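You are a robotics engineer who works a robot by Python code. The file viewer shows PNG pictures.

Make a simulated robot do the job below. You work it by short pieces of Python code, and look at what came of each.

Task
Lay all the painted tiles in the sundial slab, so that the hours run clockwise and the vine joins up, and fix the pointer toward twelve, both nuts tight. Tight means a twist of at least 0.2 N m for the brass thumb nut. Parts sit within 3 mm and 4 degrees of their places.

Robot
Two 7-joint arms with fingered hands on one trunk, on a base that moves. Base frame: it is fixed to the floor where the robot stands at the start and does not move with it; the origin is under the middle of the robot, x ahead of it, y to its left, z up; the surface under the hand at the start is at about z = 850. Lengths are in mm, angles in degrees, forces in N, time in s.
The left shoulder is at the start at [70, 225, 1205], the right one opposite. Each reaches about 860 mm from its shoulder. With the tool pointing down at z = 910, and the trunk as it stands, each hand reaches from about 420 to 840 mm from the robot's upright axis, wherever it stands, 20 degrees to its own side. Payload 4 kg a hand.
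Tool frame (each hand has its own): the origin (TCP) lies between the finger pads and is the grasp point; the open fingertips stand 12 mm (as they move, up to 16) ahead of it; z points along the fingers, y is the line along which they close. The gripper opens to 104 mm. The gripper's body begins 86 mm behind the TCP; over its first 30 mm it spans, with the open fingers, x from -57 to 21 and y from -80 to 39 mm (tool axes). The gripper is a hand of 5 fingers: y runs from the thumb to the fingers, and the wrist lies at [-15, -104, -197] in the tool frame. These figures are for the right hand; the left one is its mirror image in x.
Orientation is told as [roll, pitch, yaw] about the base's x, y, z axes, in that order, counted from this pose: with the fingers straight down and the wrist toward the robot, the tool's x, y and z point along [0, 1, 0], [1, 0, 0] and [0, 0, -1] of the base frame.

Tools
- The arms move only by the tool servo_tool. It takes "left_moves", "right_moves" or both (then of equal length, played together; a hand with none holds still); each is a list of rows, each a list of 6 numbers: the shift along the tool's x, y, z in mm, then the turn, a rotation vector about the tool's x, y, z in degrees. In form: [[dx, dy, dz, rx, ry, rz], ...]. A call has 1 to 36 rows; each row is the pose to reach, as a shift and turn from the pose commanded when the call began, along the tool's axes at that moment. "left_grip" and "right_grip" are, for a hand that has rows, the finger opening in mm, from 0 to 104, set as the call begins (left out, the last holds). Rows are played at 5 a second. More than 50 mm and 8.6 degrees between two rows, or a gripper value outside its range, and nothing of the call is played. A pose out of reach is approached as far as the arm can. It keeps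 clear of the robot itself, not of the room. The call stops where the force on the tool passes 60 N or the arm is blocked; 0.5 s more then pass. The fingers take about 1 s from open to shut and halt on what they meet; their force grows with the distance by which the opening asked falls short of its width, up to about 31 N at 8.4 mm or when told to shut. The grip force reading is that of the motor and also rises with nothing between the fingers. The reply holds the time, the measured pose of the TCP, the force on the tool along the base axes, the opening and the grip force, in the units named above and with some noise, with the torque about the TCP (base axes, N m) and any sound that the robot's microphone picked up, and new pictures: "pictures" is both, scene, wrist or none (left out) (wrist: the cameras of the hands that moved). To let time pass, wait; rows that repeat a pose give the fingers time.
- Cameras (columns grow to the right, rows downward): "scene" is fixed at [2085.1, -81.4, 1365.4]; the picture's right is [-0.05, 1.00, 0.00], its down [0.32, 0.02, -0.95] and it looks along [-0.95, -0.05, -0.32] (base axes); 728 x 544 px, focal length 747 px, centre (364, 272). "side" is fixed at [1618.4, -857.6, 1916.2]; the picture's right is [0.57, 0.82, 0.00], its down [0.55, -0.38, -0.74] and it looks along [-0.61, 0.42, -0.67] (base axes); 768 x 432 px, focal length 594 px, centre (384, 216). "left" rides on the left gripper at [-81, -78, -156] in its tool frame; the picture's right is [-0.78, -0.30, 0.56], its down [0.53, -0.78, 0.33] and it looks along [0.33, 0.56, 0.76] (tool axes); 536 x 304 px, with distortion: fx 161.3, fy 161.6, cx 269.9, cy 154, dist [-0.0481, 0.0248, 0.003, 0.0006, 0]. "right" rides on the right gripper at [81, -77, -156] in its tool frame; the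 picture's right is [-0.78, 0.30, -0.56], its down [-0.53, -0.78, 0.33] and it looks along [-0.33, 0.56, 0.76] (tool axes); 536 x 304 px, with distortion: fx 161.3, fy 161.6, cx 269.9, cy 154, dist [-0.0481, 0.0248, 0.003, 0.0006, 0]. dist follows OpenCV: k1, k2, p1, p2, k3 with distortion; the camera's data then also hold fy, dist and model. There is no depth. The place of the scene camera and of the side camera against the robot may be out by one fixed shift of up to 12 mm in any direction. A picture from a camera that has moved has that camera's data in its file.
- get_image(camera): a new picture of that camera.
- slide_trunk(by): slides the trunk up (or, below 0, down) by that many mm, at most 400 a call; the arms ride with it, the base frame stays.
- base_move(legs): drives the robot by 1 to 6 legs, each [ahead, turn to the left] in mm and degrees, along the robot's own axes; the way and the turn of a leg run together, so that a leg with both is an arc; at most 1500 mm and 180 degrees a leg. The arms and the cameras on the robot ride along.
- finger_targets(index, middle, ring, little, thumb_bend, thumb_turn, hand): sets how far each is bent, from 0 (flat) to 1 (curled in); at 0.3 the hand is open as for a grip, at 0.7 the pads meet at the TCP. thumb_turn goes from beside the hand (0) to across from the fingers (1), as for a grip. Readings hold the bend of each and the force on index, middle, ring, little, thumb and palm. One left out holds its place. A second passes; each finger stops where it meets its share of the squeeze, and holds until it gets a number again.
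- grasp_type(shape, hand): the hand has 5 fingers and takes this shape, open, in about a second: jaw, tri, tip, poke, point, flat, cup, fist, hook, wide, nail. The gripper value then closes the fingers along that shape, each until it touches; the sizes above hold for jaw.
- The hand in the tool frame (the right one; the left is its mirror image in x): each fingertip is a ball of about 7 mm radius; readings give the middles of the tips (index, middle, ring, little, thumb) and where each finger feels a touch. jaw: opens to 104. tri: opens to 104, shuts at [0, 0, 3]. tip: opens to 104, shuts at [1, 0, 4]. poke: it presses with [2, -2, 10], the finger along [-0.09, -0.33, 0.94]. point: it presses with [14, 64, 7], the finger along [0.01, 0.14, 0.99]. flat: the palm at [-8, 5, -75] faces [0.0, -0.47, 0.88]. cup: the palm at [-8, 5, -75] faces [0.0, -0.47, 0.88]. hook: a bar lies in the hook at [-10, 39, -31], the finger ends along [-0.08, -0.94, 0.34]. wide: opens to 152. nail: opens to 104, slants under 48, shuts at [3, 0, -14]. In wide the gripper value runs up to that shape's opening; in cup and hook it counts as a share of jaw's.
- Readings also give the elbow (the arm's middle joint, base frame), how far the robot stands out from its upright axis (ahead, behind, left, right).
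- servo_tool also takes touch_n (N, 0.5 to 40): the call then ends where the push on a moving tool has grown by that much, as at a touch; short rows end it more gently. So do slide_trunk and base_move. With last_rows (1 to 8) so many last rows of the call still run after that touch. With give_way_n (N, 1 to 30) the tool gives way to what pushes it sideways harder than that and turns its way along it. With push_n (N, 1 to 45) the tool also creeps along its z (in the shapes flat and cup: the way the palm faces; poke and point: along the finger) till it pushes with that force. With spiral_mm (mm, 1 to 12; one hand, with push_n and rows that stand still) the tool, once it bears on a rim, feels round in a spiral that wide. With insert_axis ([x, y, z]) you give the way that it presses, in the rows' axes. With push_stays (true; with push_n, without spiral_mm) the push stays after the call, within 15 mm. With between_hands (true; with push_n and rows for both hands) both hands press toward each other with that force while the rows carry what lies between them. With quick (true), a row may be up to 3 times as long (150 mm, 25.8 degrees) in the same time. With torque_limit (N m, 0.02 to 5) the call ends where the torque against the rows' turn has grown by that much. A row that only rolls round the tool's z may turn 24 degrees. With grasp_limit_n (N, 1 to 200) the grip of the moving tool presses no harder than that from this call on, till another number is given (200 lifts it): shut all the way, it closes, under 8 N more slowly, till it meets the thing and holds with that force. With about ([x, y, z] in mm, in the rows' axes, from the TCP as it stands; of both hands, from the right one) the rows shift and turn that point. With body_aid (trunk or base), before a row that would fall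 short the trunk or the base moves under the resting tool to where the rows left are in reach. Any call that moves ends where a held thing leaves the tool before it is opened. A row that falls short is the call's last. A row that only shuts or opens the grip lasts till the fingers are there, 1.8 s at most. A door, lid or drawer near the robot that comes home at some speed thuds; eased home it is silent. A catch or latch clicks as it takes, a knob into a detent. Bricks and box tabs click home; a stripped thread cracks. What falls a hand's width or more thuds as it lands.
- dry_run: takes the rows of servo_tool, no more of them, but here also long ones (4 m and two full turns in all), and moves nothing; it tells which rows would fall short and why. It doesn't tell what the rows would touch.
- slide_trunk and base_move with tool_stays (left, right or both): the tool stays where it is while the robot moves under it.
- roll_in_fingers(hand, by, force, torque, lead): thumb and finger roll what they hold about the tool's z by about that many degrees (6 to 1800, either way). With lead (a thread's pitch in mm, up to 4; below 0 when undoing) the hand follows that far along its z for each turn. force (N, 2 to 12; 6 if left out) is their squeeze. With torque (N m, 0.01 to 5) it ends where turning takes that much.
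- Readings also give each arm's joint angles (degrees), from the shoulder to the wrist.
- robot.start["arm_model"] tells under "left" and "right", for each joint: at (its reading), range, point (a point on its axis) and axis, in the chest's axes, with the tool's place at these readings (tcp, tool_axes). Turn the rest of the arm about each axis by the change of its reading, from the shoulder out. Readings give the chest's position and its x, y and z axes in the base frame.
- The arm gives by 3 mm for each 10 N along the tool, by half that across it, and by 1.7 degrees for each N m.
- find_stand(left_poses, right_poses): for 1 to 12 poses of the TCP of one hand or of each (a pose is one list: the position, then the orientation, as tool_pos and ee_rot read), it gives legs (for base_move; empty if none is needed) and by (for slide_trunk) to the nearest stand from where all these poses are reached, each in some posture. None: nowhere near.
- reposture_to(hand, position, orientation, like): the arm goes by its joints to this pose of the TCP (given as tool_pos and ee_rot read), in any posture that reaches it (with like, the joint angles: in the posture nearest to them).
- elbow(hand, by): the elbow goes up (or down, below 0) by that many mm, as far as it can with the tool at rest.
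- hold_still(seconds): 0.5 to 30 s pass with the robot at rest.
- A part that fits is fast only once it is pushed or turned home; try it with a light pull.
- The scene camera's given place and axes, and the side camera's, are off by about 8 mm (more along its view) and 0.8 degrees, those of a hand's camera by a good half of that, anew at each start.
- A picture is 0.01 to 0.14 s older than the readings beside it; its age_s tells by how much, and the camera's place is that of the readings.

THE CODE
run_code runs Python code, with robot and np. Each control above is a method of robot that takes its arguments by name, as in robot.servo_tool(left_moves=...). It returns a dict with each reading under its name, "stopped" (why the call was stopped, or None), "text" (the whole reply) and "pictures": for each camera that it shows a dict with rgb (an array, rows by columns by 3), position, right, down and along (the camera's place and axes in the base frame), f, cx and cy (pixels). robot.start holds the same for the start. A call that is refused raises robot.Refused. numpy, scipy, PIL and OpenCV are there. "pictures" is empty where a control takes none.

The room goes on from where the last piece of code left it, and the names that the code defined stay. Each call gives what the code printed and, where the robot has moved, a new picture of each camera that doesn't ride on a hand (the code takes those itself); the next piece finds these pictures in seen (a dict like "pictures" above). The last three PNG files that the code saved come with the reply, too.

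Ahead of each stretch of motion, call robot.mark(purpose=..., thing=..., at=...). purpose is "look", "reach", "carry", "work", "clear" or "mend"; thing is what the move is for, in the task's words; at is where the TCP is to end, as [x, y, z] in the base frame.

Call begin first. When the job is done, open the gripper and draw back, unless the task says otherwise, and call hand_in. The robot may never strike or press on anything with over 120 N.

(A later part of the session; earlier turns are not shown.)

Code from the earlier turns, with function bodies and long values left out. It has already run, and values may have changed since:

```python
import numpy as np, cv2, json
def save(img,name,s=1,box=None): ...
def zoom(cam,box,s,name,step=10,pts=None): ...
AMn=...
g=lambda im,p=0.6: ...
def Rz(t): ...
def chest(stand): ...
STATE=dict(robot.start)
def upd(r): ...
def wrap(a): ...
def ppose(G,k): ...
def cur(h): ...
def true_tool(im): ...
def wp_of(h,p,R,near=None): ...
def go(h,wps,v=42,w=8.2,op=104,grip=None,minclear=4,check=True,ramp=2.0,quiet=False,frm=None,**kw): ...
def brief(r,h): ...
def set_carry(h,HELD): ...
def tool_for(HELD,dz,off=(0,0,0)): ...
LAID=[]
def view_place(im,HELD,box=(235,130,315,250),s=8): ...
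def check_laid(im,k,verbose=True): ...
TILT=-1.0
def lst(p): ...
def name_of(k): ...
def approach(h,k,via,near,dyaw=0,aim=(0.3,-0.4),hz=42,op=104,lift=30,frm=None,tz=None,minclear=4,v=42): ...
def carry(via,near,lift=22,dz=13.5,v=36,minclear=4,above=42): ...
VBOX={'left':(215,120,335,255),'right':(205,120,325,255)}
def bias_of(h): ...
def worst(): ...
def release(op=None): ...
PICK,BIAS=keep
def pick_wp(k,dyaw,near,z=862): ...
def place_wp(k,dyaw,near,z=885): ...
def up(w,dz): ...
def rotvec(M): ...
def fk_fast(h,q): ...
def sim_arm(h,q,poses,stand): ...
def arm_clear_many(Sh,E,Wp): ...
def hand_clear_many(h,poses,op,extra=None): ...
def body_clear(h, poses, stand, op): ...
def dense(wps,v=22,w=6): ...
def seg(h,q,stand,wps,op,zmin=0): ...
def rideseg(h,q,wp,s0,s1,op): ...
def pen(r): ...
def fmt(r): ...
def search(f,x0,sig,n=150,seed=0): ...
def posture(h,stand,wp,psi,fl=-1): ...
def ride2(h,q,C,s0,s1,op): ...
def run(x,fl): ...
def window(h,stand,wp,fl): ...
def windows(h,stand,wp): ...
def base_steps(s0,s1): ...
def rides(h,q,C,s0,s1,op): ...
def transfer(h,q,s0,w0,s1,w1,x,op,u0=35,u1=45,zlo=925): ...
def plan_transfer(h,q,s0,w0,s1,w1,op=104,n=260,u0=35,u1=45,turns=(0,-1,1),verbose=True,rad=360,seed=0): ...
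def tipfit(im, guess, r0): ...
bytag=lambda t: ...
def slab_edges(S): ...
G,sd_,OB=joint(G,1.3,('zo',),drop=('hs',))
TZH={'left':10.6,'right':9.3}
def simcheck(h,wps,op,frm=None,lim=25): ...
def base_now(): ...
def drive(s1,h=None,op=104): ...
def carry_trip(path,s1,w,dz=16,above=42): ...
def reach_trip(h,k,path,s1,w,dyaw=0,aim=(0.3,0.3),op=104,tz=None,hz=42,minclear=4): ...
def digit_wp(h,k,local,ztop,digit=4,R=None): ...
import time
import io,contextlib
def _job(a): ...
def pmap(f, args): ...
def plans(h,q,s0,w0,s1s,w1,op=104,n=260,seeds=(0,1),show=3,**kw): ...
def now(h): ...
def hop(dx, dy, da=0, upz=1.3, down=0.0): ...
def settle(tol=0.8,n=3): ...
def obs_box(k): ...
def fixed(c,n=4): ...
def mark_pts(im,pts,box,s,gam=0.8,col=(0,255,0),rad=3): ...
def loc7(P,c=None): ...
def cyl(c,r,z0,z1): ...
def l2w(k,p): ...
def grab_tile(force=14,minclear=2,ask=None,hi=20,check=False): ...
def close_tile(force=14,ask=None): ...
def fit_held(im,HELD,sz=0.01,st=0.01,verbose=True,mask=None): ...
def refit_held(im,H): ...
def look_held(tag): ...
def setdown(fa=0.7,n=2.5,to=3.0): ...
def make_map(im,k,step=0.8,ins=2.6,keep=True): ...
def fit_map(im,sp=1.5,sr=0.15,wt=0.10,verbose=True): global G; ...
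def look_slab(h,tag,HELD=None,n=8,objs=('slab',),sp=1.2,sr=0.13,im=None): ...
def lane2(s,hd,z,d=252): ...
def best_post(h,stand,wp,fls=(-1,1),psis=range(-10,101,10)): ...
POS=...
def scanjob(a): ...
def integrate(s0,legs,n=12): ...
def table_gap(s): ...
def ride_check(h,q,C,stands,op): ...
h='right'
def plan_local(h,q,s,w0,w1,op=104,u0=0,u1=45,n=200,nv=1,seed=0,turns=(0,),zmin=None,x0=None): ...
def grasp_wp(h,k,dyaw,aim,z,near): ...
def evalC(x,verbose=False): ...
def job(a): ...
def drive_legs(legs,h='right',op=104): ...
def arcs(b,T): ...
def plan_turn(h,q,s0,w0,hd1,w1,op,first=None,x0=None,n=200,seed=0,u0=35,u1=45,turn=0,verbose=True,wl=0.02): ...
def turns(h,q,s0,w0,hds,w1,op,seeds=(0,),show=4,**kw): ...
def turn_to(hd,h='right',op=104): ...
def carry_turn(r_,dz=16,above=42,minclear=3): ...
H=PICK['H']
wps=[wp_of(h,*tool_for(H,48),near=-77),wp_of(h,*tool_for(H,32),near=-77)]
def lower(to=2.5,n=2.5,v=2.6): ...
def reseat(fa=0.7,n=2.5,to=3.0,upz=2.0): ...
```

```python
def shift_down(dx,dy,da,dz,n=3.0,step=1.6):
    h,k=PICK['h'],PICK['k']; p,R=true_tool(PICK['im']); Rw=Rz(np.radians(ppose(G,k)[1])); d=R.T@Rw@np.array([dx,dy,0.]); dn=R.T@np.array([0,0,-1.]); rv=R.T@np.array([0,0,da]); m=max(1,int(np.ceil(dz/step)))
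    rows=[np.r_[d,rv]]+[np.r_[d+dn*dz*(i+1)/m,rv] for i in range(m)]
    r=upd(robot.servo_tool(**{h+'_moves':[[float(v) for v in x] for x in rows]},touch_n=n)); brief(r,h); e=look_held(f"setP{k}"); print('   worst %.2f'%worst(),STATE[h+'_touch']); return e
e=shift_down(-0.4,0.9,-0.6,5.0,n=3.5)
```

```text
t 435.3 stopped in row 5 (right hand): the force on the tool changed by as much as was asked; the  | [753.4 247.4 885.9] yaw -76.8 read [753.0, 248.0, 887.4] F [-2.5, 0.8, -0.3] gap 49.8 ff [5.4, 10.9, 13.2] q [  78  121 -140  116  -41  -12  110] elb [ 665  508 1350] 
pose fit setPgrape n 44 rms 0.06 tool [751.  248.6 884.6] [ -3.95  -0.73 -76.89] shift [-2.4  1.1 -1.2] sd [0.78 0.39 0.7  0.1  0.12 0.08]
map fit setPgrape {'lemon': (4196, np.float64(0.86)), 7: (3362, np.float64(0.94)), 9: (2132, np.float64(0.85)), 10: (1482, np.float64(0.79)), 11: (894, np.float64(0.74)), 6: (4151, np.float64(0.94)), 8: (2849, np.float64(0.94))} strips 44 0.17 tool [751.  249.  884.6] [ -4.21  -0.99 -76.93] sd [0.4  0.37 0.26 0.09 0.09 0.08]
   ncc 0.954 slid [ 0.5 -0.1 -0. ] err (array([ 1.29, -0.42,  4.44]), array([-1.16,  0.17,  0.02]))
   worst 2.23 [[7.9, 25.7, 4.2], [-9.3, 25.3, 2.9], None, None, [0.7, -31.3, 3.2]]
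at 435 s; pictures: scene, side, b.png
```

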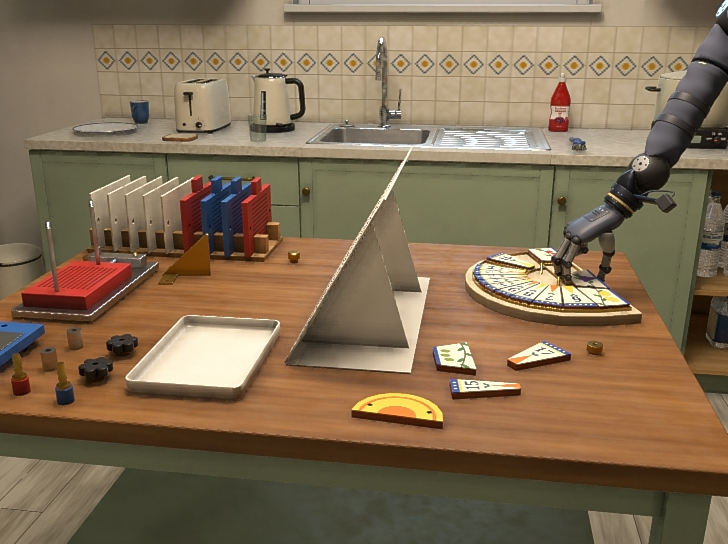

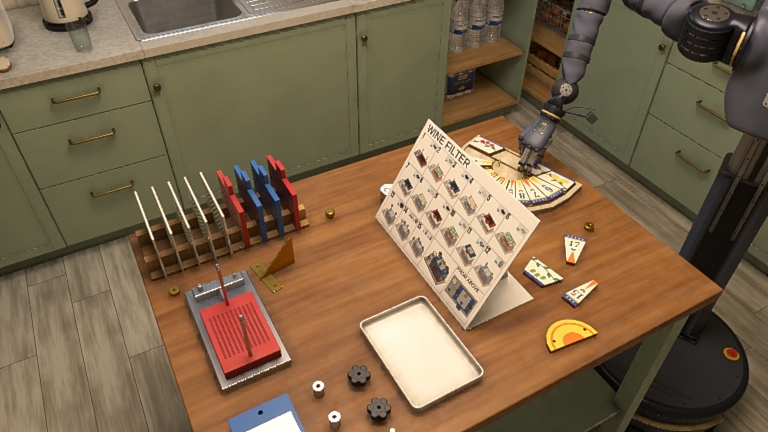

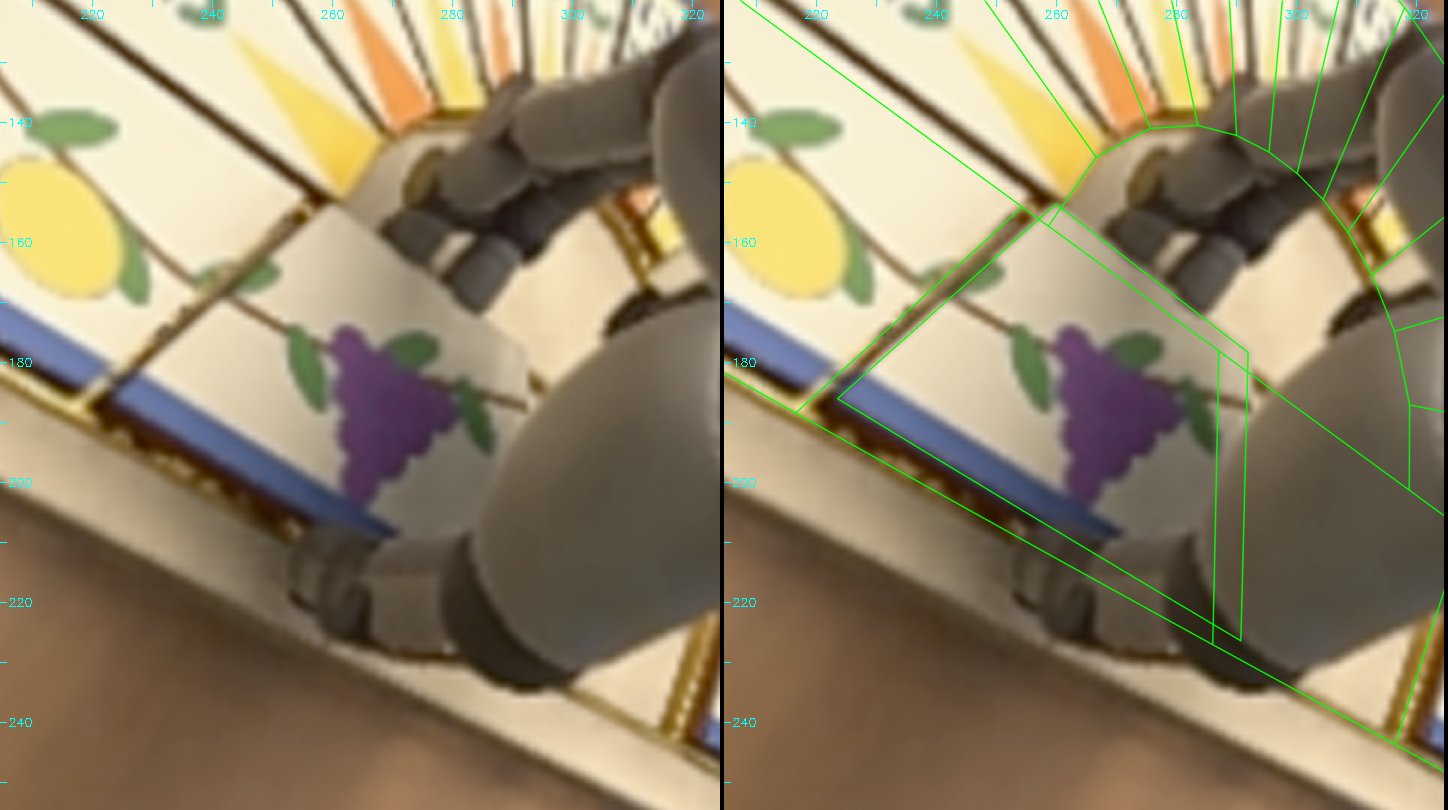

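```python
bd=STATE['right_bend']; print(bd,STATE['right_fingertips'])
robot.mark(purpose='clear',thing=name_of('grape'),at=lst(cur(h)[0]+[0,0,30]))
r=upd(robot.finger_targets(index=bd[0]-0.008,middle=bd[1]-0.004,thumb_bend=bd[4]-0.07,hand='right')); brief(r,h); print(r['right_bend'],r['right_fingertips'],r.get('right_touch'))
LAID.append('grape'); set_carry(h,None); im=look_slab(h,'relgrape'); Hl=check_laid(im,'grape'); PICK['im']=im
save(view_place(im,Hl,VBOX[h],6),'c.png')
```

```text
[0.52, 0.53, 1.0, 1.0, 0.5, 1.0] [[7.4, 31.2, 3.5], [-8.3, 29.9, 2.2], [-24.8, -3.8, -64.6], [-37.3, -6.0, -70.2], [0.2, -36.5, 3.0]]
t 436.5  | [754.1 245.3 885.3] yaw -76.7 read [751.8, 246.4, 887.5] F [-1.5, -1.9, -0.3] gap 60.6 ff [1.1, 2.1, 0.0] q [  78  121 -140  116  -40  -12  110] elb [ 662  506 1345] 
[0.52, 0.52, 1.0, 1.0, 0.44, 1.0] [[8.6, 31.4, 3.4], [-10.2, 31.0, 3.7], [-24.8, -3.8, -64.6], [-35.5, -5.4, -70.2], [-1.0, -44.1, 2.8]] [[8.5, 25.4, 5.3], [-3.8, 46.2, -5.5], None, None, None]
pose fit relgrape n 43 rms 0.06 tool [751.6 247.6 884.3] [ -3.96  -0.71 -76.77] shift [-2.5  2.4 -1. ] sd [0.78 0.39 0.7  0.1  0.12 0.08]
map fit relgrape {'lemon': (4198, np.float64(0.87)), 7: (3362, np.float64(0.94)), 9: (2097, np.float64(0.84)), 10: (1442, np.float64(0.79)), 11: (836, np.float64(0.73)), 6: (4160, np.float64(0.94)), 8: (2847, np.float64(0.94))} strips 44 0.16 tool [751.5 248.2 884.8] [ -4.22  -0.98 -76.83] sd [0.4  0.37 0.25 0.09 0.09 0.08]
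held fit relgrape dx dy dz da dpitch droll [ 1.15 -0.42  0.21 -0.62  0.43  0.93] ncc 0.965 n 4929
laid grape (array([ 1.15, -0.42,  0.21]), array([-0.62,  0.43,  0.93]))
at 436 s; pictures: scene, side, c.png
```

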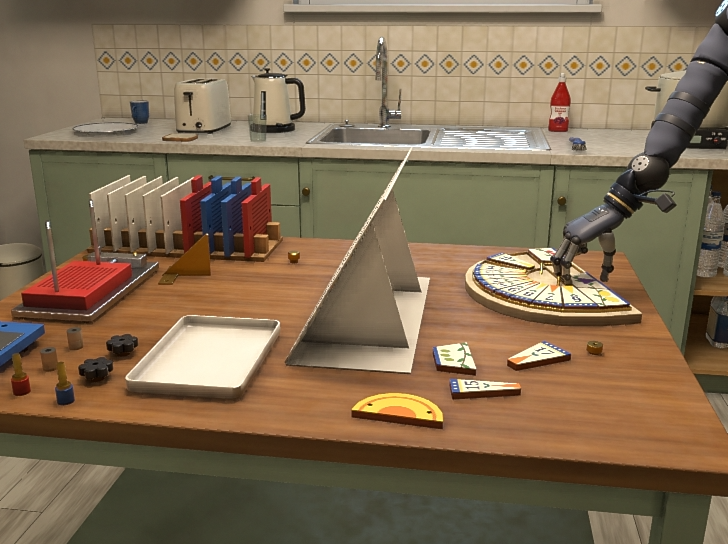

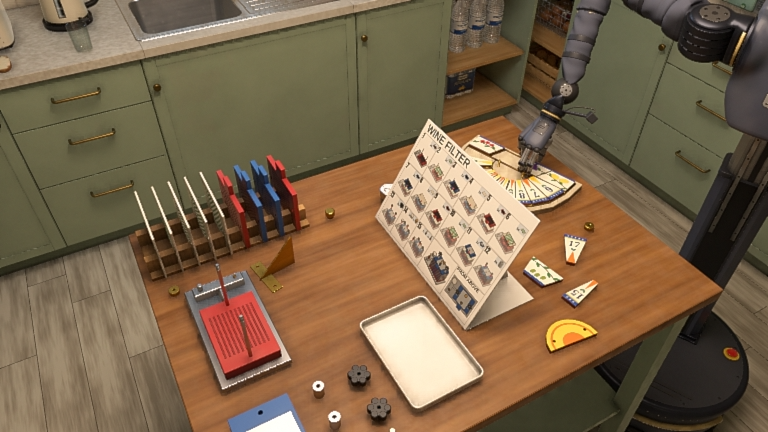

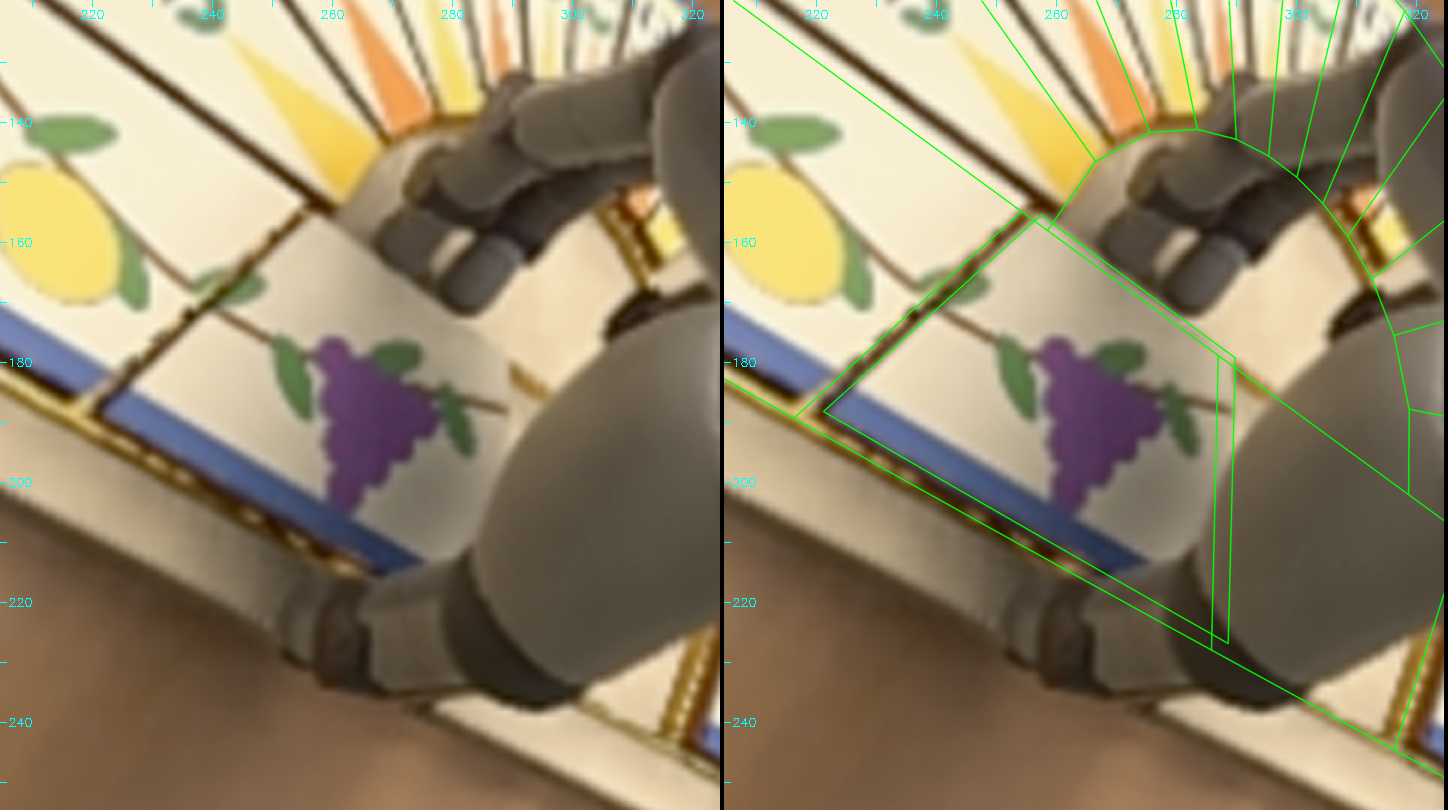

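```python
print(make_map(im,'grape'))
def W3(w): return tuple(w)+((TILT,) if len(w)==2 else ())
def locals_(h,q,s,w0,w1,op,u0=35,u1=45,n=150,turns=(0,),nv=1,seeds=(0,1)):
    def job(a):
        buf=io.StringIO()
        with contextlib.redirect_stdout(buf): r=plan_local(h,q,s,w0,W3(w1),op,u0,u1,n,nv,a[1],(a[0],))
        r['txt']=buf.getvalue(); return r
    R=pmap(job,[(t,sd) for t in turns for sd in seeds]); R.sort(key=lambda r:r['cost'])
    for r in R: print(r['txt'],end='')
    return R
RA=locals_(*now('right'),pick_wp(15,0,0),104)
RB=locals_(h,RA[0]['q'],base_now(),RA[0]['w'],place_wp(15,0,0),97)
RC=locals_(h,RB[0]['q'],base_now(),RB[0]['w'],pick_wp('olive',0,0),72)
RD=locals_(h,RC[0]['q'],base_now(),RC[0]['w'],place_wp('olive',0,0),58,turns=(0,1),nv=2,seeds=(0,))
```

```text
0.7114948543519972
cost 16 yaw -77->-88 [858, 154, 948, -104] m19(J4) arm 117 table hand 27 stud1 body 187 err 1 dq 8 n 16 q [58, 47, -99, 102, 18, -65, 100]
cost 16 yaw -77->-88 [927, 142, 951, -91] m16(J4) arm 117 table hand 27 stud1 body 176 err 1 dq 7 n 16 q [56, 47, -95, 102, 17, -66, 98]
cost 17 yaw -88->-119 [901, 72, 938, -103] m29(J4) arm 135 table hand 70 cardfoot body 212 err 1 dq 6 n 17 q [59, 101, -117, 99, 7, -28, 119]
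cost 17 yaw -88->-119 [901, 72, 938, -103] m29(J4) arm 135 table hand 70 cardfoot body 212 err 1 dq 6 n 17 q [59, 101, -117, 99, 7, -28, 119]
cost 14 yaw -119->-86 [853, 52, 938, -102] m36(J4) arm 117 table hand 33 stud2 body 269 err 1 dq 6 n 14 q [57, 59, -97, 98, 19, -50, 91]
cost 14 yaw -119->-86 [853, 52, 938, -102] m36(J4) arm 117 table hand 33 stud2 body 269 err 1 dq 6 n 14 q [57, 59, -97, 98, 19, -50, 91]
cost 90 yaw -86->-257 [1015, 156, 939, -142, 877, 168, 914, -191] m1(J6) arm 134 table hand 161 cardfoot body 126 err 11 dq 15 n 21 q [-31, 55, 22, 87, 55, -114, 171]
cost 117 yaw -86->103 [942, 107, 944, 8, 858, 140, 944, 59] m1(J7) arm 85 card hand 32 stud2 body 237 err 18 dq 21 n 24 q [86, 92, -134, 91, 90, -79, -171]
at 436 s; pictures: none, as the robot has not moved
```

```python
def reach_local(h,k,r_,dyaw=0,aim=(0,0.5),op=104,tz=None,hz=42,u0=35,op0=None):
    tz=TZH[h] if tz is None else tz; w0=wp_of(h,*cur(h)); robot.mark(purpose='reach',thing=name_of(k),at=lst(r_['w'][0]))
    print('   sim',fmt(simcheck(h,[up(w0,u0)]+r_['via']+[grasp_wp(h,k,dyaw,aim,G['zt']+tz+hz,r_['w'][1])],op)))
    if op0 is not None:
        go(h,[up(w0,u0-8)],v=14,op=op0,minclear=-3); lift=0; via=r_['via']
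    else: lift=u0; via=r_['via']
    return approach(h,k,via,near=r_['w'][1],dyaw=dyaw,aim=aim,op=op,lift=lift,tz=tz,hz=hz,minclear=2)
im=reach_local('right',15,RA[0],op0=56,u0=42)
```

```text
sim m19(J4) arm 158 table hand 5 stud1 body 192 err 1 dq 8 n 15 q [61, 50, -97, 108, 22, -69, 97]
rows 4 clear (1.2, 'stud1', 0.0) t 437.7  | [753.9 245.4 919.6] yaw -76.6 read [751.9, 246.6, 921.5] F [0.6, -0.3, -0.5] gap 60.0 ff [0.0, 0.1, 0.1] q [  68  124 -130  121  -36  -11  109] elb [ 668  512 1380] 
rows 13 clear (14.4, 'stud1', 0.0) t 440.8  | [1137.2   33.1  899.4] yaw -87.8 read [1135.8, 32.1, 901.2] F [0.4, 0.1, -0.3] gap 104.1 ff [0.0, 0.0, 0.0] q [ 63  50 -99 108  22 -69  98] elb [ 838  182 1219] 
table 15 [(np.float64(1141.6), np.float64(2.82), np.float64(0.1)), (np.float64(28.89), np.float64(-2.42), np.float64(0.22)), (np.float64(-87.77), np.float64(-0.08), np.float64(0.22))] n 34 rms 0.12
at 441 s; pictures: scene, side, a.png
```

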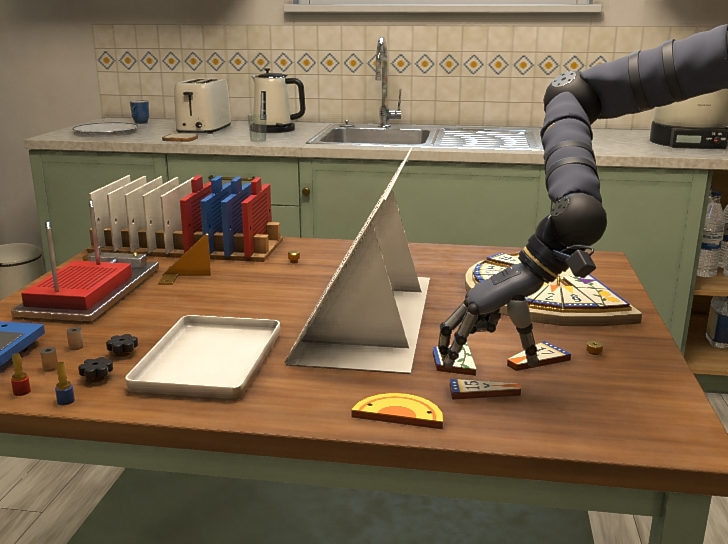

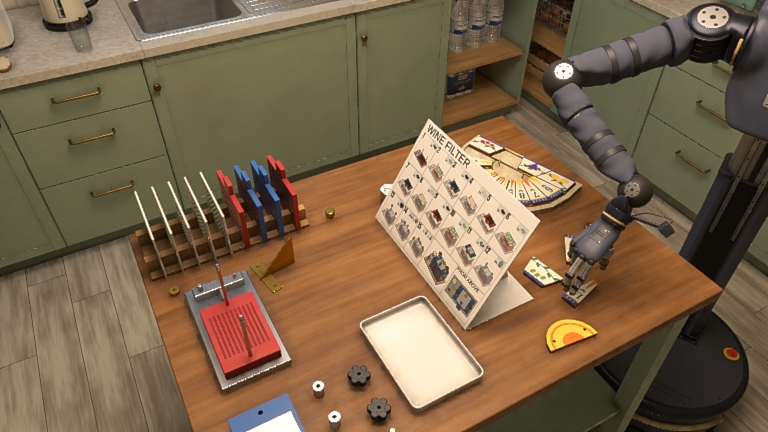

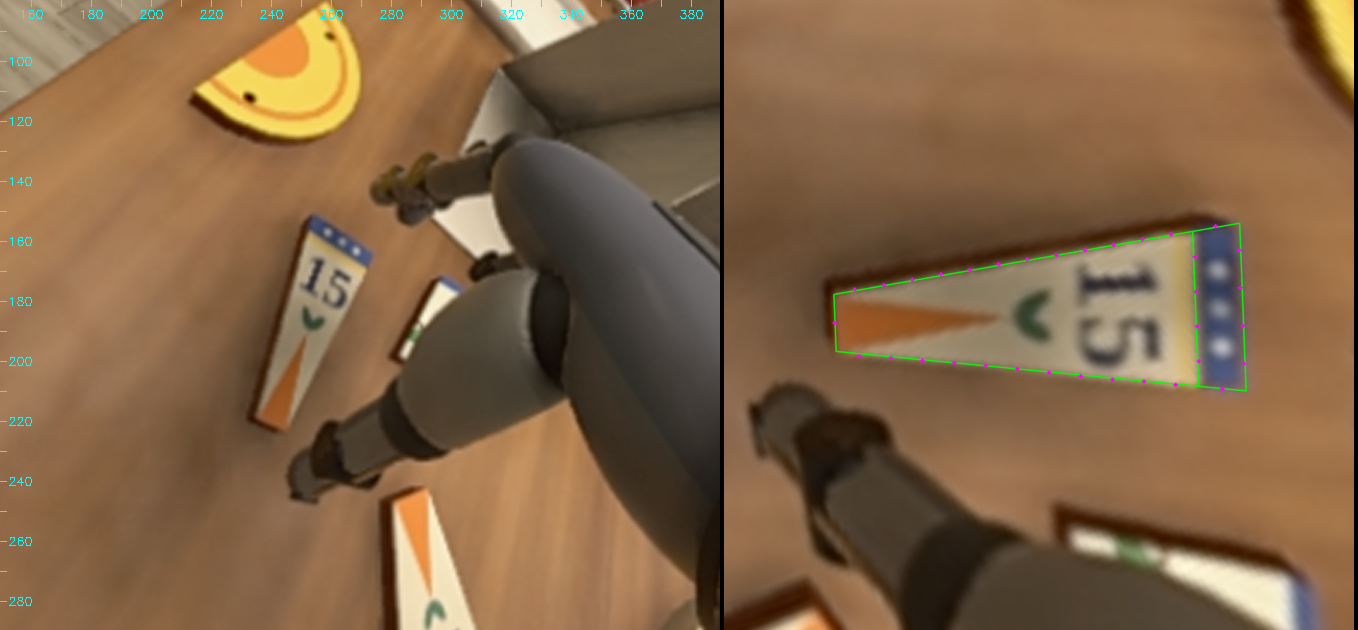

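```python
BIAS['right']=(0.4,-0.1,0)
H=grab_tile()
RB=locals_(*now('right'),place_wp(15,0,0),97,u0=30)
def carry_local(r_,lift=30,dz=16,above=42,minclear=3):
    h=PICK['h']; w0=wp_of(h,*cur(h)); print('   sim',fmt(simcheck(h,[up(w0,lift)]+r_['via']+[up(r_['w'],above),r_['w']],PICK['op']-7)))
    return carry(r_['via'],near=r_['w'][1],lift=lift,dz=dz,above=above,minclear=minclear)
f=STATE['right_finger forces']; assert f[4]>9 and min(f[:2])>2
e=carry_local(RB[0])
assert abs(e[0][0])<7 and abs(e[0][1])<7 and 12<e[0][2]<21
lower(); print(worst(),STATE['right_touch'])
```

```text
rows 11 clear (35.5, 'cardfoot', 0.33) t 443.7 stopped in row 11 (right hand): the force on the tool changed by as much as was asked; the | [1142.    29.8  859.6] yaw -87.9 read [1141.5, 30.9, 860.8] F [-1.0, 0.4, 0.4] gap 104.1 ff [0.0, 0.5, 0.1] q [ 59  46 -99 101  18 -65 100] elb [ 850  182 1197] 
t 445.0  | [1142.    29.5  859.7] yaw -87.9 read [1141.5, 30.7, 860.9] F [-0.2, -0.3, 1.0] gap 90.3 ff [8.6, 7.8, 15.8] q [ 59  46 -99 101  18 -65 100] elb [ 850  186 1197] 
[[9.4, 49.4, -0.3], [-8.9, 48.7, 3.4], None, None, [0.1, -48.3, -2.1]]
z by pose -1.77 held fit closed15 dx dy dz da dpitch droll [ 0.56 -0.14  0.    0.14 -0.    0.  ] ncc 0.980 n 3571
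held fit closed15 dx dy dz da dpitch droll [-0.29  0.25  0.44 -0.03 -0.    0.  ] ncc 0.981 n 3539
in tool [-0.3   0.92 -1.39]
cost 17 yaw -88->-119 [903, 72, 935, -103] m30(J4) arm 133 table hand 39 cardfoot body 214 err 1 dq 6 n 17 q [60, 101, -117, 99, 7, -28, 119]
cost 17 yaw -88->-119 [903, 72, 935, -103] m30(J4) arm 133 table hand 39 cardfoot body 214 err 1 dq 6 n 17 q [60, 101, -117, 99, 7, -28, 119]
   sim m30(J4) arm 132 table hand 39 cardfoot body 214 err 1 dq 6 n 17 q [60, 101, -117, 98, 7, -27, 119]
rows 18 clear (11.5, 'stud2', 0.94) t 449.1  | [665.  111.2 891.7] yaw -119.0 read [665.0, 111.6, 895.1] F [-0.2, 0.5, -0.5] gap 90.1 ff [8.4, 7.2, 15.6] q [  56  102 -112  100   10  -27  117] elb [ 670  386 1347] 
pose fit hoverP15 n 35 rms 0.06 tool [662.7 112.  893.7] [ 6.0000e-02 -8.8000e-01 -1.1901e+02] shift [-2.3  0.7  2. ] sd [0.5  0.45 0.31 0.11 0.11 0.12]
map fit hoverP15 {9: (2359, np.float64(0.96)), 10: (1881, np.float64(0.96)), 11: (1654, np.float64(0.98)), 12: (1654, np.float64(0.98)), 13: (1881, np.float64(0.97)), 14: (2209, np.float64(0.97)), 8: (2321, np.float64(0.91))} strips 35 0.06 tool [662.5 111.8 893.8] [-3.0000e-02 -8.3000e-01 -1.1911e+02] sd [0.34 0.35 0.21 0.09 0.11 0.08]
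held fit hoverP15 dx dy dz da dpitch droll [-0.14  0.09  0.16  0.22 -0.27  1.43] ncc 0.971 n 3529
   ncc 0.968 slid [-0. -0. -0.] err (array([ 2.83, -0.22, 15.04]), array([0.27, 0.02, 0.08]))
rows 6 clear (11.7, 'stud2', 0.0) t 451.0 stopped in row 6 (right hand): the force on the tool changed by as much as was asked; the  | [665.2 112.4 883.4] yaw -119.2 read [664.0, 114.2, 884.2] F [0.2, -0.6, -0.9] gap 89.9 ff [9.2, 7.6, 15.8] q [  57  101 -114   99    6  -28  120] elb [ 670  381 1340] 
pose fit touchP15 n 35 rms 0.08 tool [663.4 114.7 883.7] [  -0.2   -1.1 -119.3] shift [-1.8  2.4  0.3] sd [0.38 0.43 0.29 0.11 0.11 0.12]
map fit touchP15 {9: (2359, np.float64(0.96)), 10: (1881, np.float64(0.95)), 11: (1654, np.float64(0.98)), 12: (1654, np.float64(0.98)), 13: (1881, np.float64(0.98)), 14: (2081, np.float64(0.97)), 8: (2172, np.float64(0.9))} strips 35 0.08 tool [663.3 114.6 883.7] [  -0.31   -1.01 -119.42] sd [0.31 0.32 0.19 0.09 0.1  0.08]
   ncc 0.968 slid [ 0.3  0.  -0. ] err (array([-0.02, -0.62,  4.91]), array([-0.37, -0.16, -0.19]))
0.9000574537224504 [[8.9, 48.7, 0.6], [-7.8, 49.4, 3.5], None, None, [1.4, -47.7, 0.0]]
at 451 s; pictures: scene, side, b.png
```

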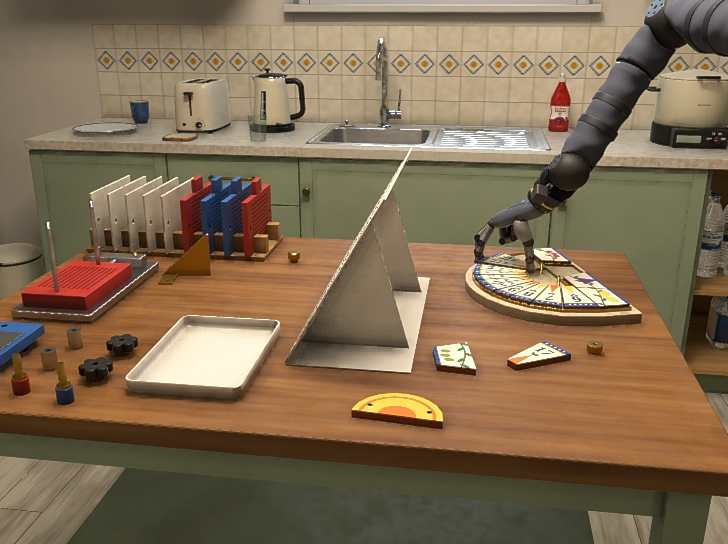

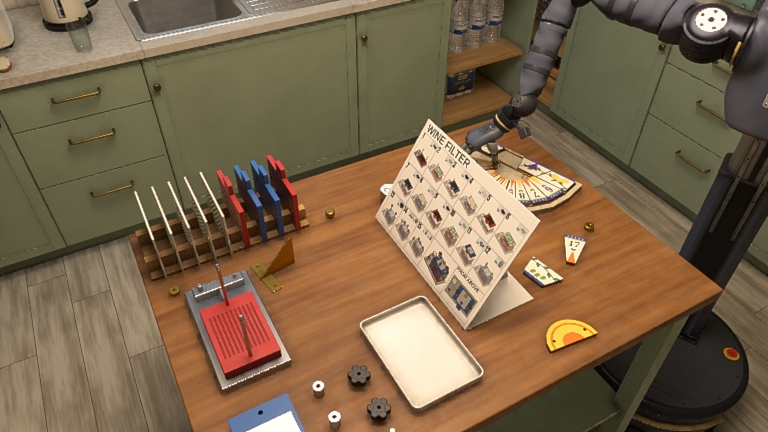

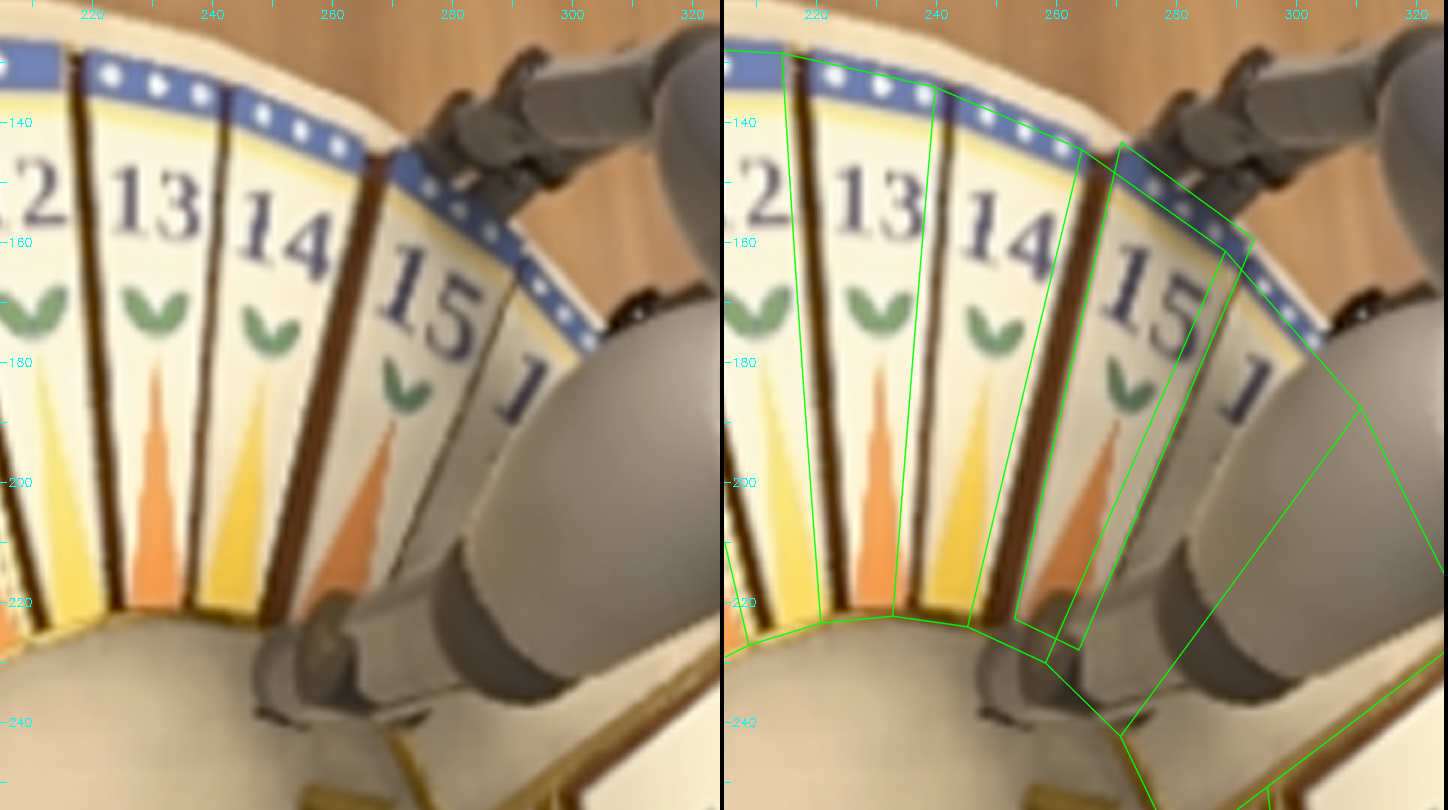

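```python
im=release(); print(make_map(im,15))
```

```text
t 456.5  | [664.8 114.2 883.7] yaw -119.3 read [665.5, 115.4, 884.0] F [0.3, -0.5, 0.0] gap 95.9 ff [0.0, 0.0, 0.0] q [  57  101 -114   99    6  -28  120] elb [ 672  378 1342] 
pose fit rel15 n 34 rms 0.07 tool [663.3 116.  883.8] [  -0.15   -1.12 -119.35] shift [-1.5  1.8  0.1] sd [0.38 0.46 0.29 0.12 0.11 0.12]
map fit rel15 {9: (2359, np.float64(0.96)), 10: (1881, np.float64(0.95)), 11: (1654, np.float64(0.98)), 12: (1654, np.float64(0.98)), 13: (1881, np.float64(0.98)), 14: (2209, np.float64(0.97)), 8: (2182, np.float64(0.9))} strips 35 0.09 tool [663.2 115.8 883.9] [  -0.28   -1.02 -119.41] sd [0.3  0.33 0.19 0.09 0.1  0.09]
held fit rel15 dx dy dz da dpitch droll [-0.26 -0.03  2.03 -0.06  0.25  0.28] ncc 0.970 n 4347
laid 15 (array([-0.26, -0.03,  2.03]), array([-0.06,  0.25,  0.28]))
0.9717348927875243
at 458 s; pictures: scene, side, c.png
```

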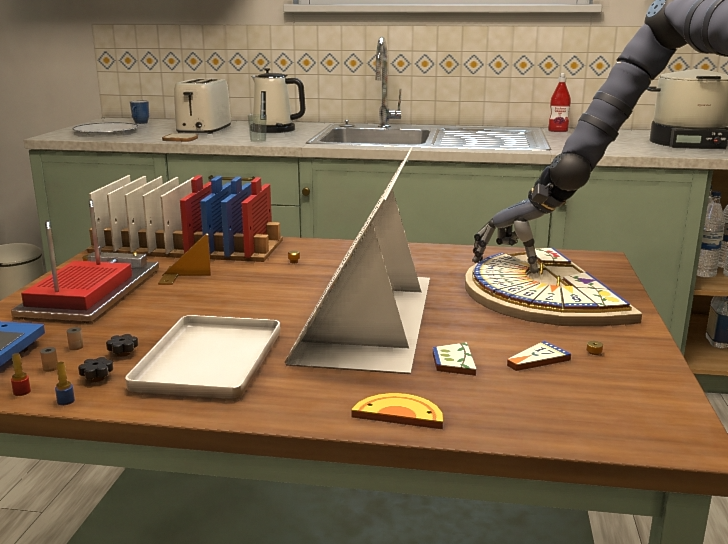

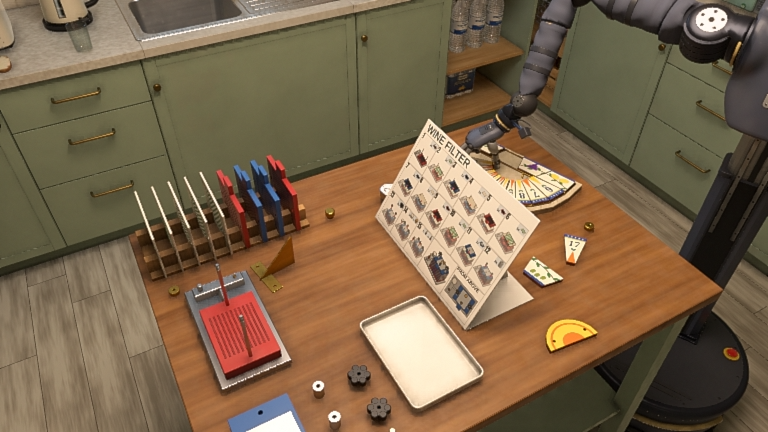

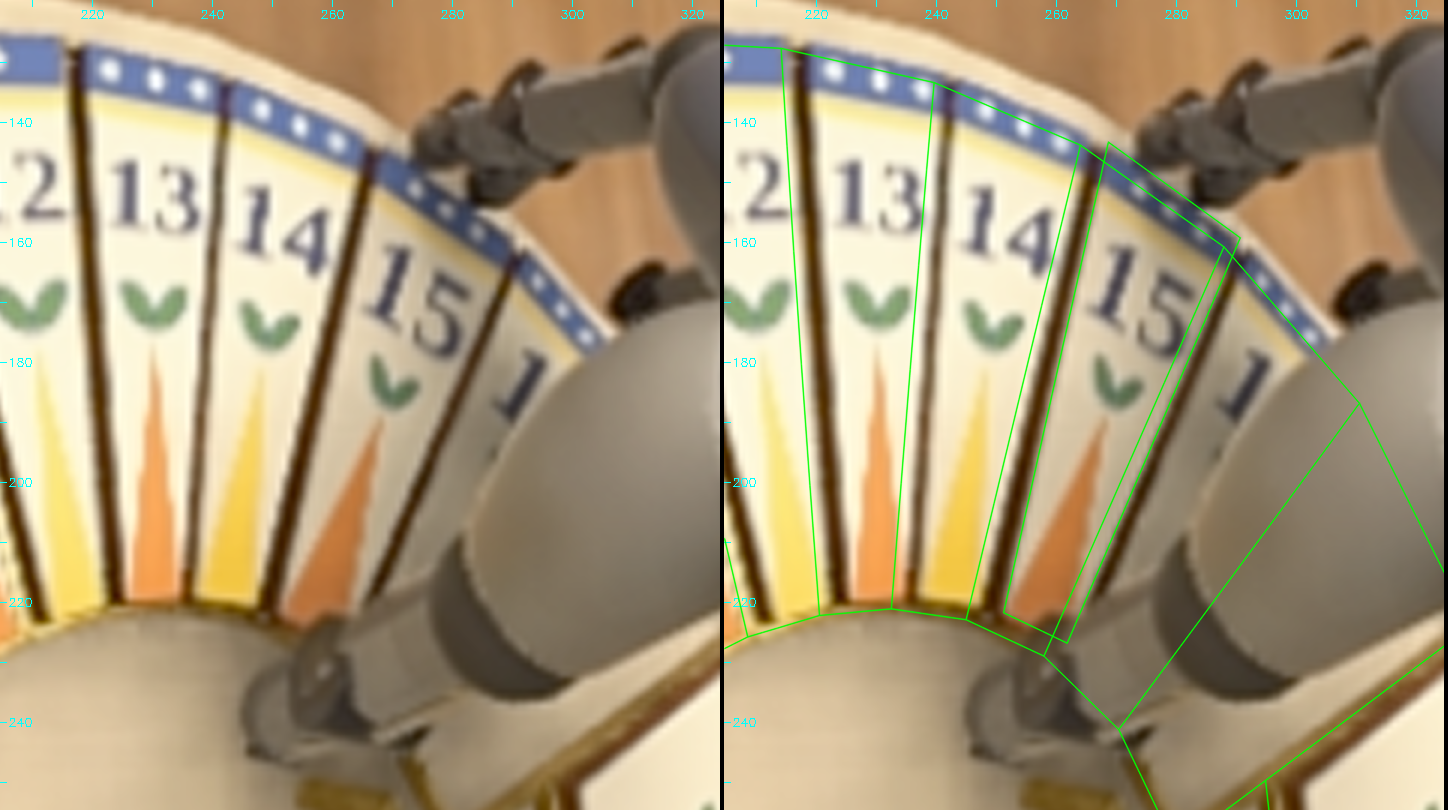

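```python
def list_post(h,stand,wp,psis=range(0,101,10)):
    c,Rb=chest(stand); rg=AMn[h]['rng']
    for fl in (-1,1):
        L=[]
        for psi in psis:
            try: q=posture(h,stand,wp,psi,fl)
            except Exception: continue
            if q is None: continue
            M=np.minimum(q-rg[:,0],rg[:,1]-q); Ps=c+fk_fast(h,q)[2][[1,3,5]]@Rb.T; ac=arm_clear_many(Ps[None,0],Ps[None,1],Ps[None,2])[0]
            if M.min()>3 and ac>20: L.append('%d:%s'%(psi,np.round(q).astype(int).tolist()))
        print('   fl',fl,'  '.join(L[::2]))
b=base_now()
for hd in (b[2],-90):
    st=(b[0],b[1],hd,b[3]); print('heading',hd)
    for nm in ('pO','qO','p17','q17'): print(nm); list_post(h,st,POS[nm])
```

```text
heading -69.8
pO
   fl -1 50:[88, 49, -140, 98, 20, -42, 117]  70:[68, 58, -110, 98, 22, -48, 96]  90:[40, 58, -73, 98, 21, -53, 77]
   fl 1 50:[88, 49, -140, 98, -160, 42, -63]  70:[68, 58, -110, 98, -158, 48, -84]  90:[40, 58, -73, 98, -159, 53, -103]
qO
   fl -1 
   fl 1 50:[79, 92, -127, 88, -86, 79, 1]
p17
   fl -1 50:[86, 34, -137, 83, 114, -74, -158]  70:[73, 42, -114, 83, 98, -87, -154]  90:[56, 44, -87, 83, 84, -101, -154]
   fl 1 50:[86, 34, -137, 83, -66, 74, 22]  70:[73, 42, -114, 83, -82, 87, 26]  90:[56, 44, -87, 83, -96, 101, 26]
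q17
   fl -1 10:[142, 72, 138, 101, 22, -36, 165]  30:[18, 100, -83, 101, 28, -43, 142]  50:[83, 106, -134, 101, 29, -50, 123]  100:[132, 136, -143, 101, 20, -67, 81]
   fl 1 10:[142, 72, 138, 101, -158, 36, -15]  30:[18, 100, -83, 101, -152, 43, -38]  50:[83, 106, -134, 101, -151, 50, -57]  100:[132, 136, -143, 101, -160, 67, -99]
heading -90
pO
   fl -1 50:[86, 20, -138, 81, 34, -34, 106]  70:[76, 27, -118, 81, 33, -42, 88]  90:[62, 31, -95, 81, 30, -49, 72]
   fl 1 50:[86, 20, -138, 81, -146, 34, -74]  70:[76, 27, -118, 81, -147, 42, -92]  90:[62, 31, -95, 81, -150, 49, -108]
qO
   fl -1 
   fl 1 50:[88, 59, -135, 78, -78, 81, 2]  70:[64, 65, -99, 78, -93, 93, 3]  90:[37, 62, -58, 78, -109, 106, 0]
p17
   fl -1 60:[79, 7, -127, 59, 111, -87, -167]  80:[70, 12, -108, 59, 93, -97, -165]  100:[60, 13, -88, 59, 76, -107, -166]
   fl 1 50:[82, 4, -136, 59, -61, 83, 11]  70:[75, 10, -118, 59, -78, 92, 14]  90:[65, 13, -98, 59, -95, 102, 15]
q17
   fl -1 50:[94, 72, -143, 95, 37, -53, 125]  70:[41, 78, -78, 95, 32, -62, 111]  90:[2, 68, -26, 95, 25, -69, 96]
   fl 1 50:[94, 72, -143, 95, -143, 53, -55]  70:[41, 78, -78, 95, -148, 62, -69]  90:[2, 68, -26, 95, -155, 69, -84]
at 458 s; pictures: none, as the robot has not moved
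```

```python
def locals2(h,q,s,w0,w1,op,inits,u0=30,u1=45,n=200,turn=0,show=4):
    def job(a):
        buf=io.StringIO()
        with contextlib.redirect_stdout(buf): r=plan_local(h,q,s,w0,W3(w1),op,u0,u1,n,len(a[0])//4,a[1],(turn,),x0=np.array(a[0],float))
        r['txt']=buf.getvalue(); return r
    R=pmap(job,[(x,i) for i,x in enumerate(inits)]); R.sort(key=lambda r:r['cost'])
    for r in R[:show]: print(r['txt'],end='')
    return R
t0=time.time()
RA=locals_(*now('right'),pick_wp('olive',0,0),72,seeds=(0,))
RD=locals2(h,RA[0]['q'],base_now(),RA[0]['w'],place_wp('olive',0,0),58,[[860,180,945,-85,730,240,945,-20],[800,230,945,-70,700,240,940,20],[850,100,945,-80,720,170,950,-30],[820,200,935,-100,690,260,940,-30],[900,150,930,-60,760,260,930,0],[780,150,940,-90,660,220,950,0]],turn=1)
print(time.time()-t0)
```

```text
cost 14 yaw -119->-86 [854, 53, 938, -102] m36(J4) arm 117 table hand 33 stud2 body 269 err 1 dq 6 n 14 q [56, 59, -95, 99, 20, -50, 90]
cost 24 yaw -86->103 [896, 156, 884, -40, 768, 241, 957, 14] m34(J6) arm 135 table hand 33 stud2 body 219 err 1 dq 13 n 24 q [13, 91, -63, 87, -84, 78, 1]
cost 25 yaw -86->103 [956, 118, 917, -66, 711, 242, 951, 40] m28(J4) arm 135 table hand 33 stud1 body 186 err 1 dq 12 n 25 q [-6, 91, -45, 87, -84, 77, 1]
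cost 25 yaw -86->103 [793, 238, 920, -14, 632, 289, 940, 41] m33(J4) arm 135 table hand 51 stud2 body 207 err 1 dq 13 n 25 q [0, 91, -50, 87, -84, 78, 1]
cost 26 yaw -86->103 [904, 100, 931, -67, 746, 209, 939, -11] m32(J4) arm 135 table hand 31 stud1 body 225 err 1 dq 10 n 26 q [6, 91, -56, 87, -84, 78, 1]
23.837459564208984
at 460 s; pictures: none, as the robot has not moved
```

```python
def plan_local(h,q,s,w0,w1,op=104,u0=0,u1=45,n=200,nv=1,seed=0,turns=(0,),zmin=None,x0=None,floor=928):
    out=[]
    for t in turns:
        W1=(w1[0],w0[1]+wrap(w1[1]-w0[1])+360*t,w1[2])+tuple(w1[3:]); a=up(w0,u0); b_=up(W1,u1)
        def path(x): return [(np.array(x[4*i:4*i+3]),x[4*i+3],TILT) for i in range(nv)]
        def ev(x):
            return seg(h,np.array(q),s,[w0]+([a] if u0 else [])+path(x)+[b_,W1],op,max(W1[0][2]+u1,w0[0][2]+u0 if u0 else 0)+8 if zmin is None else zmin)
        xi=np.concatenate([np.append(a[0]+(b_[0]-a[0])*(i+1)/(nv+1)+[0,0,25],a[1]+(b_[1]-a[1])*(i+1)/(nv+1)) for i in range(nv)]) if x0 is None else x0
        x,c=search(lambda x:pen(ev(x)[1])+np.maximum(0,floor-x[2::4]).sum(),xi,[30,30,15,15]*nv,n=n,seed=seed); q2,r=ev(x); print('cost %.0f yaw %.0f->%.0f'%(c,w0[1],W1[1]),np.round(x).astype(int).tolist(),fmt(r))
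        out.append(dict(q=q2,w=W1,via=path(x),cost=c,s=s))
    return min(out,key=lambda r:r['cost'])
im=reach_local('right','olive',RA[0],aim=(13,0),op=68,tz=10.6)
print(STATE['right_fingertips'])
```

```text
sim m36(J4) arm 157 table hand 21 stud2 body 274 err 1 dq 6 n 12 q [60, 65, -94, 104, 25, -52, 85]
rows 12 clear (20.1, 'card', 0.98) t 465.7  | [1029.    -9.5  905.5] yaw -85.7 read [1029.0, -9.3, 906.5] F [0.2, -0.7, -0.3] gap 66.9 ff [0.0, 0.1, 0.1] q [ 59  65 -93 105  25 -52  84] elb [ 764  228 1245] 
table olive [(np.float64(1044.64), np.float64(1.5), np.float64(0.16)), (np.float64(-10.47), np.float64(-1.62), np.float64(0.11)), (np.float64(-85.41), np.float64(0.19), np.float64(0.27))] n 32 rms 0.15
[[7.3, 41.2, 3.8], [-9.1, 41.1, 3.8], [-25.3, -6.6, -55.6], [-35.6, -7.6, -61.5], [0.1, -41.6, 3.2]]
at 466 s; pictures: scene, side, a.png
```

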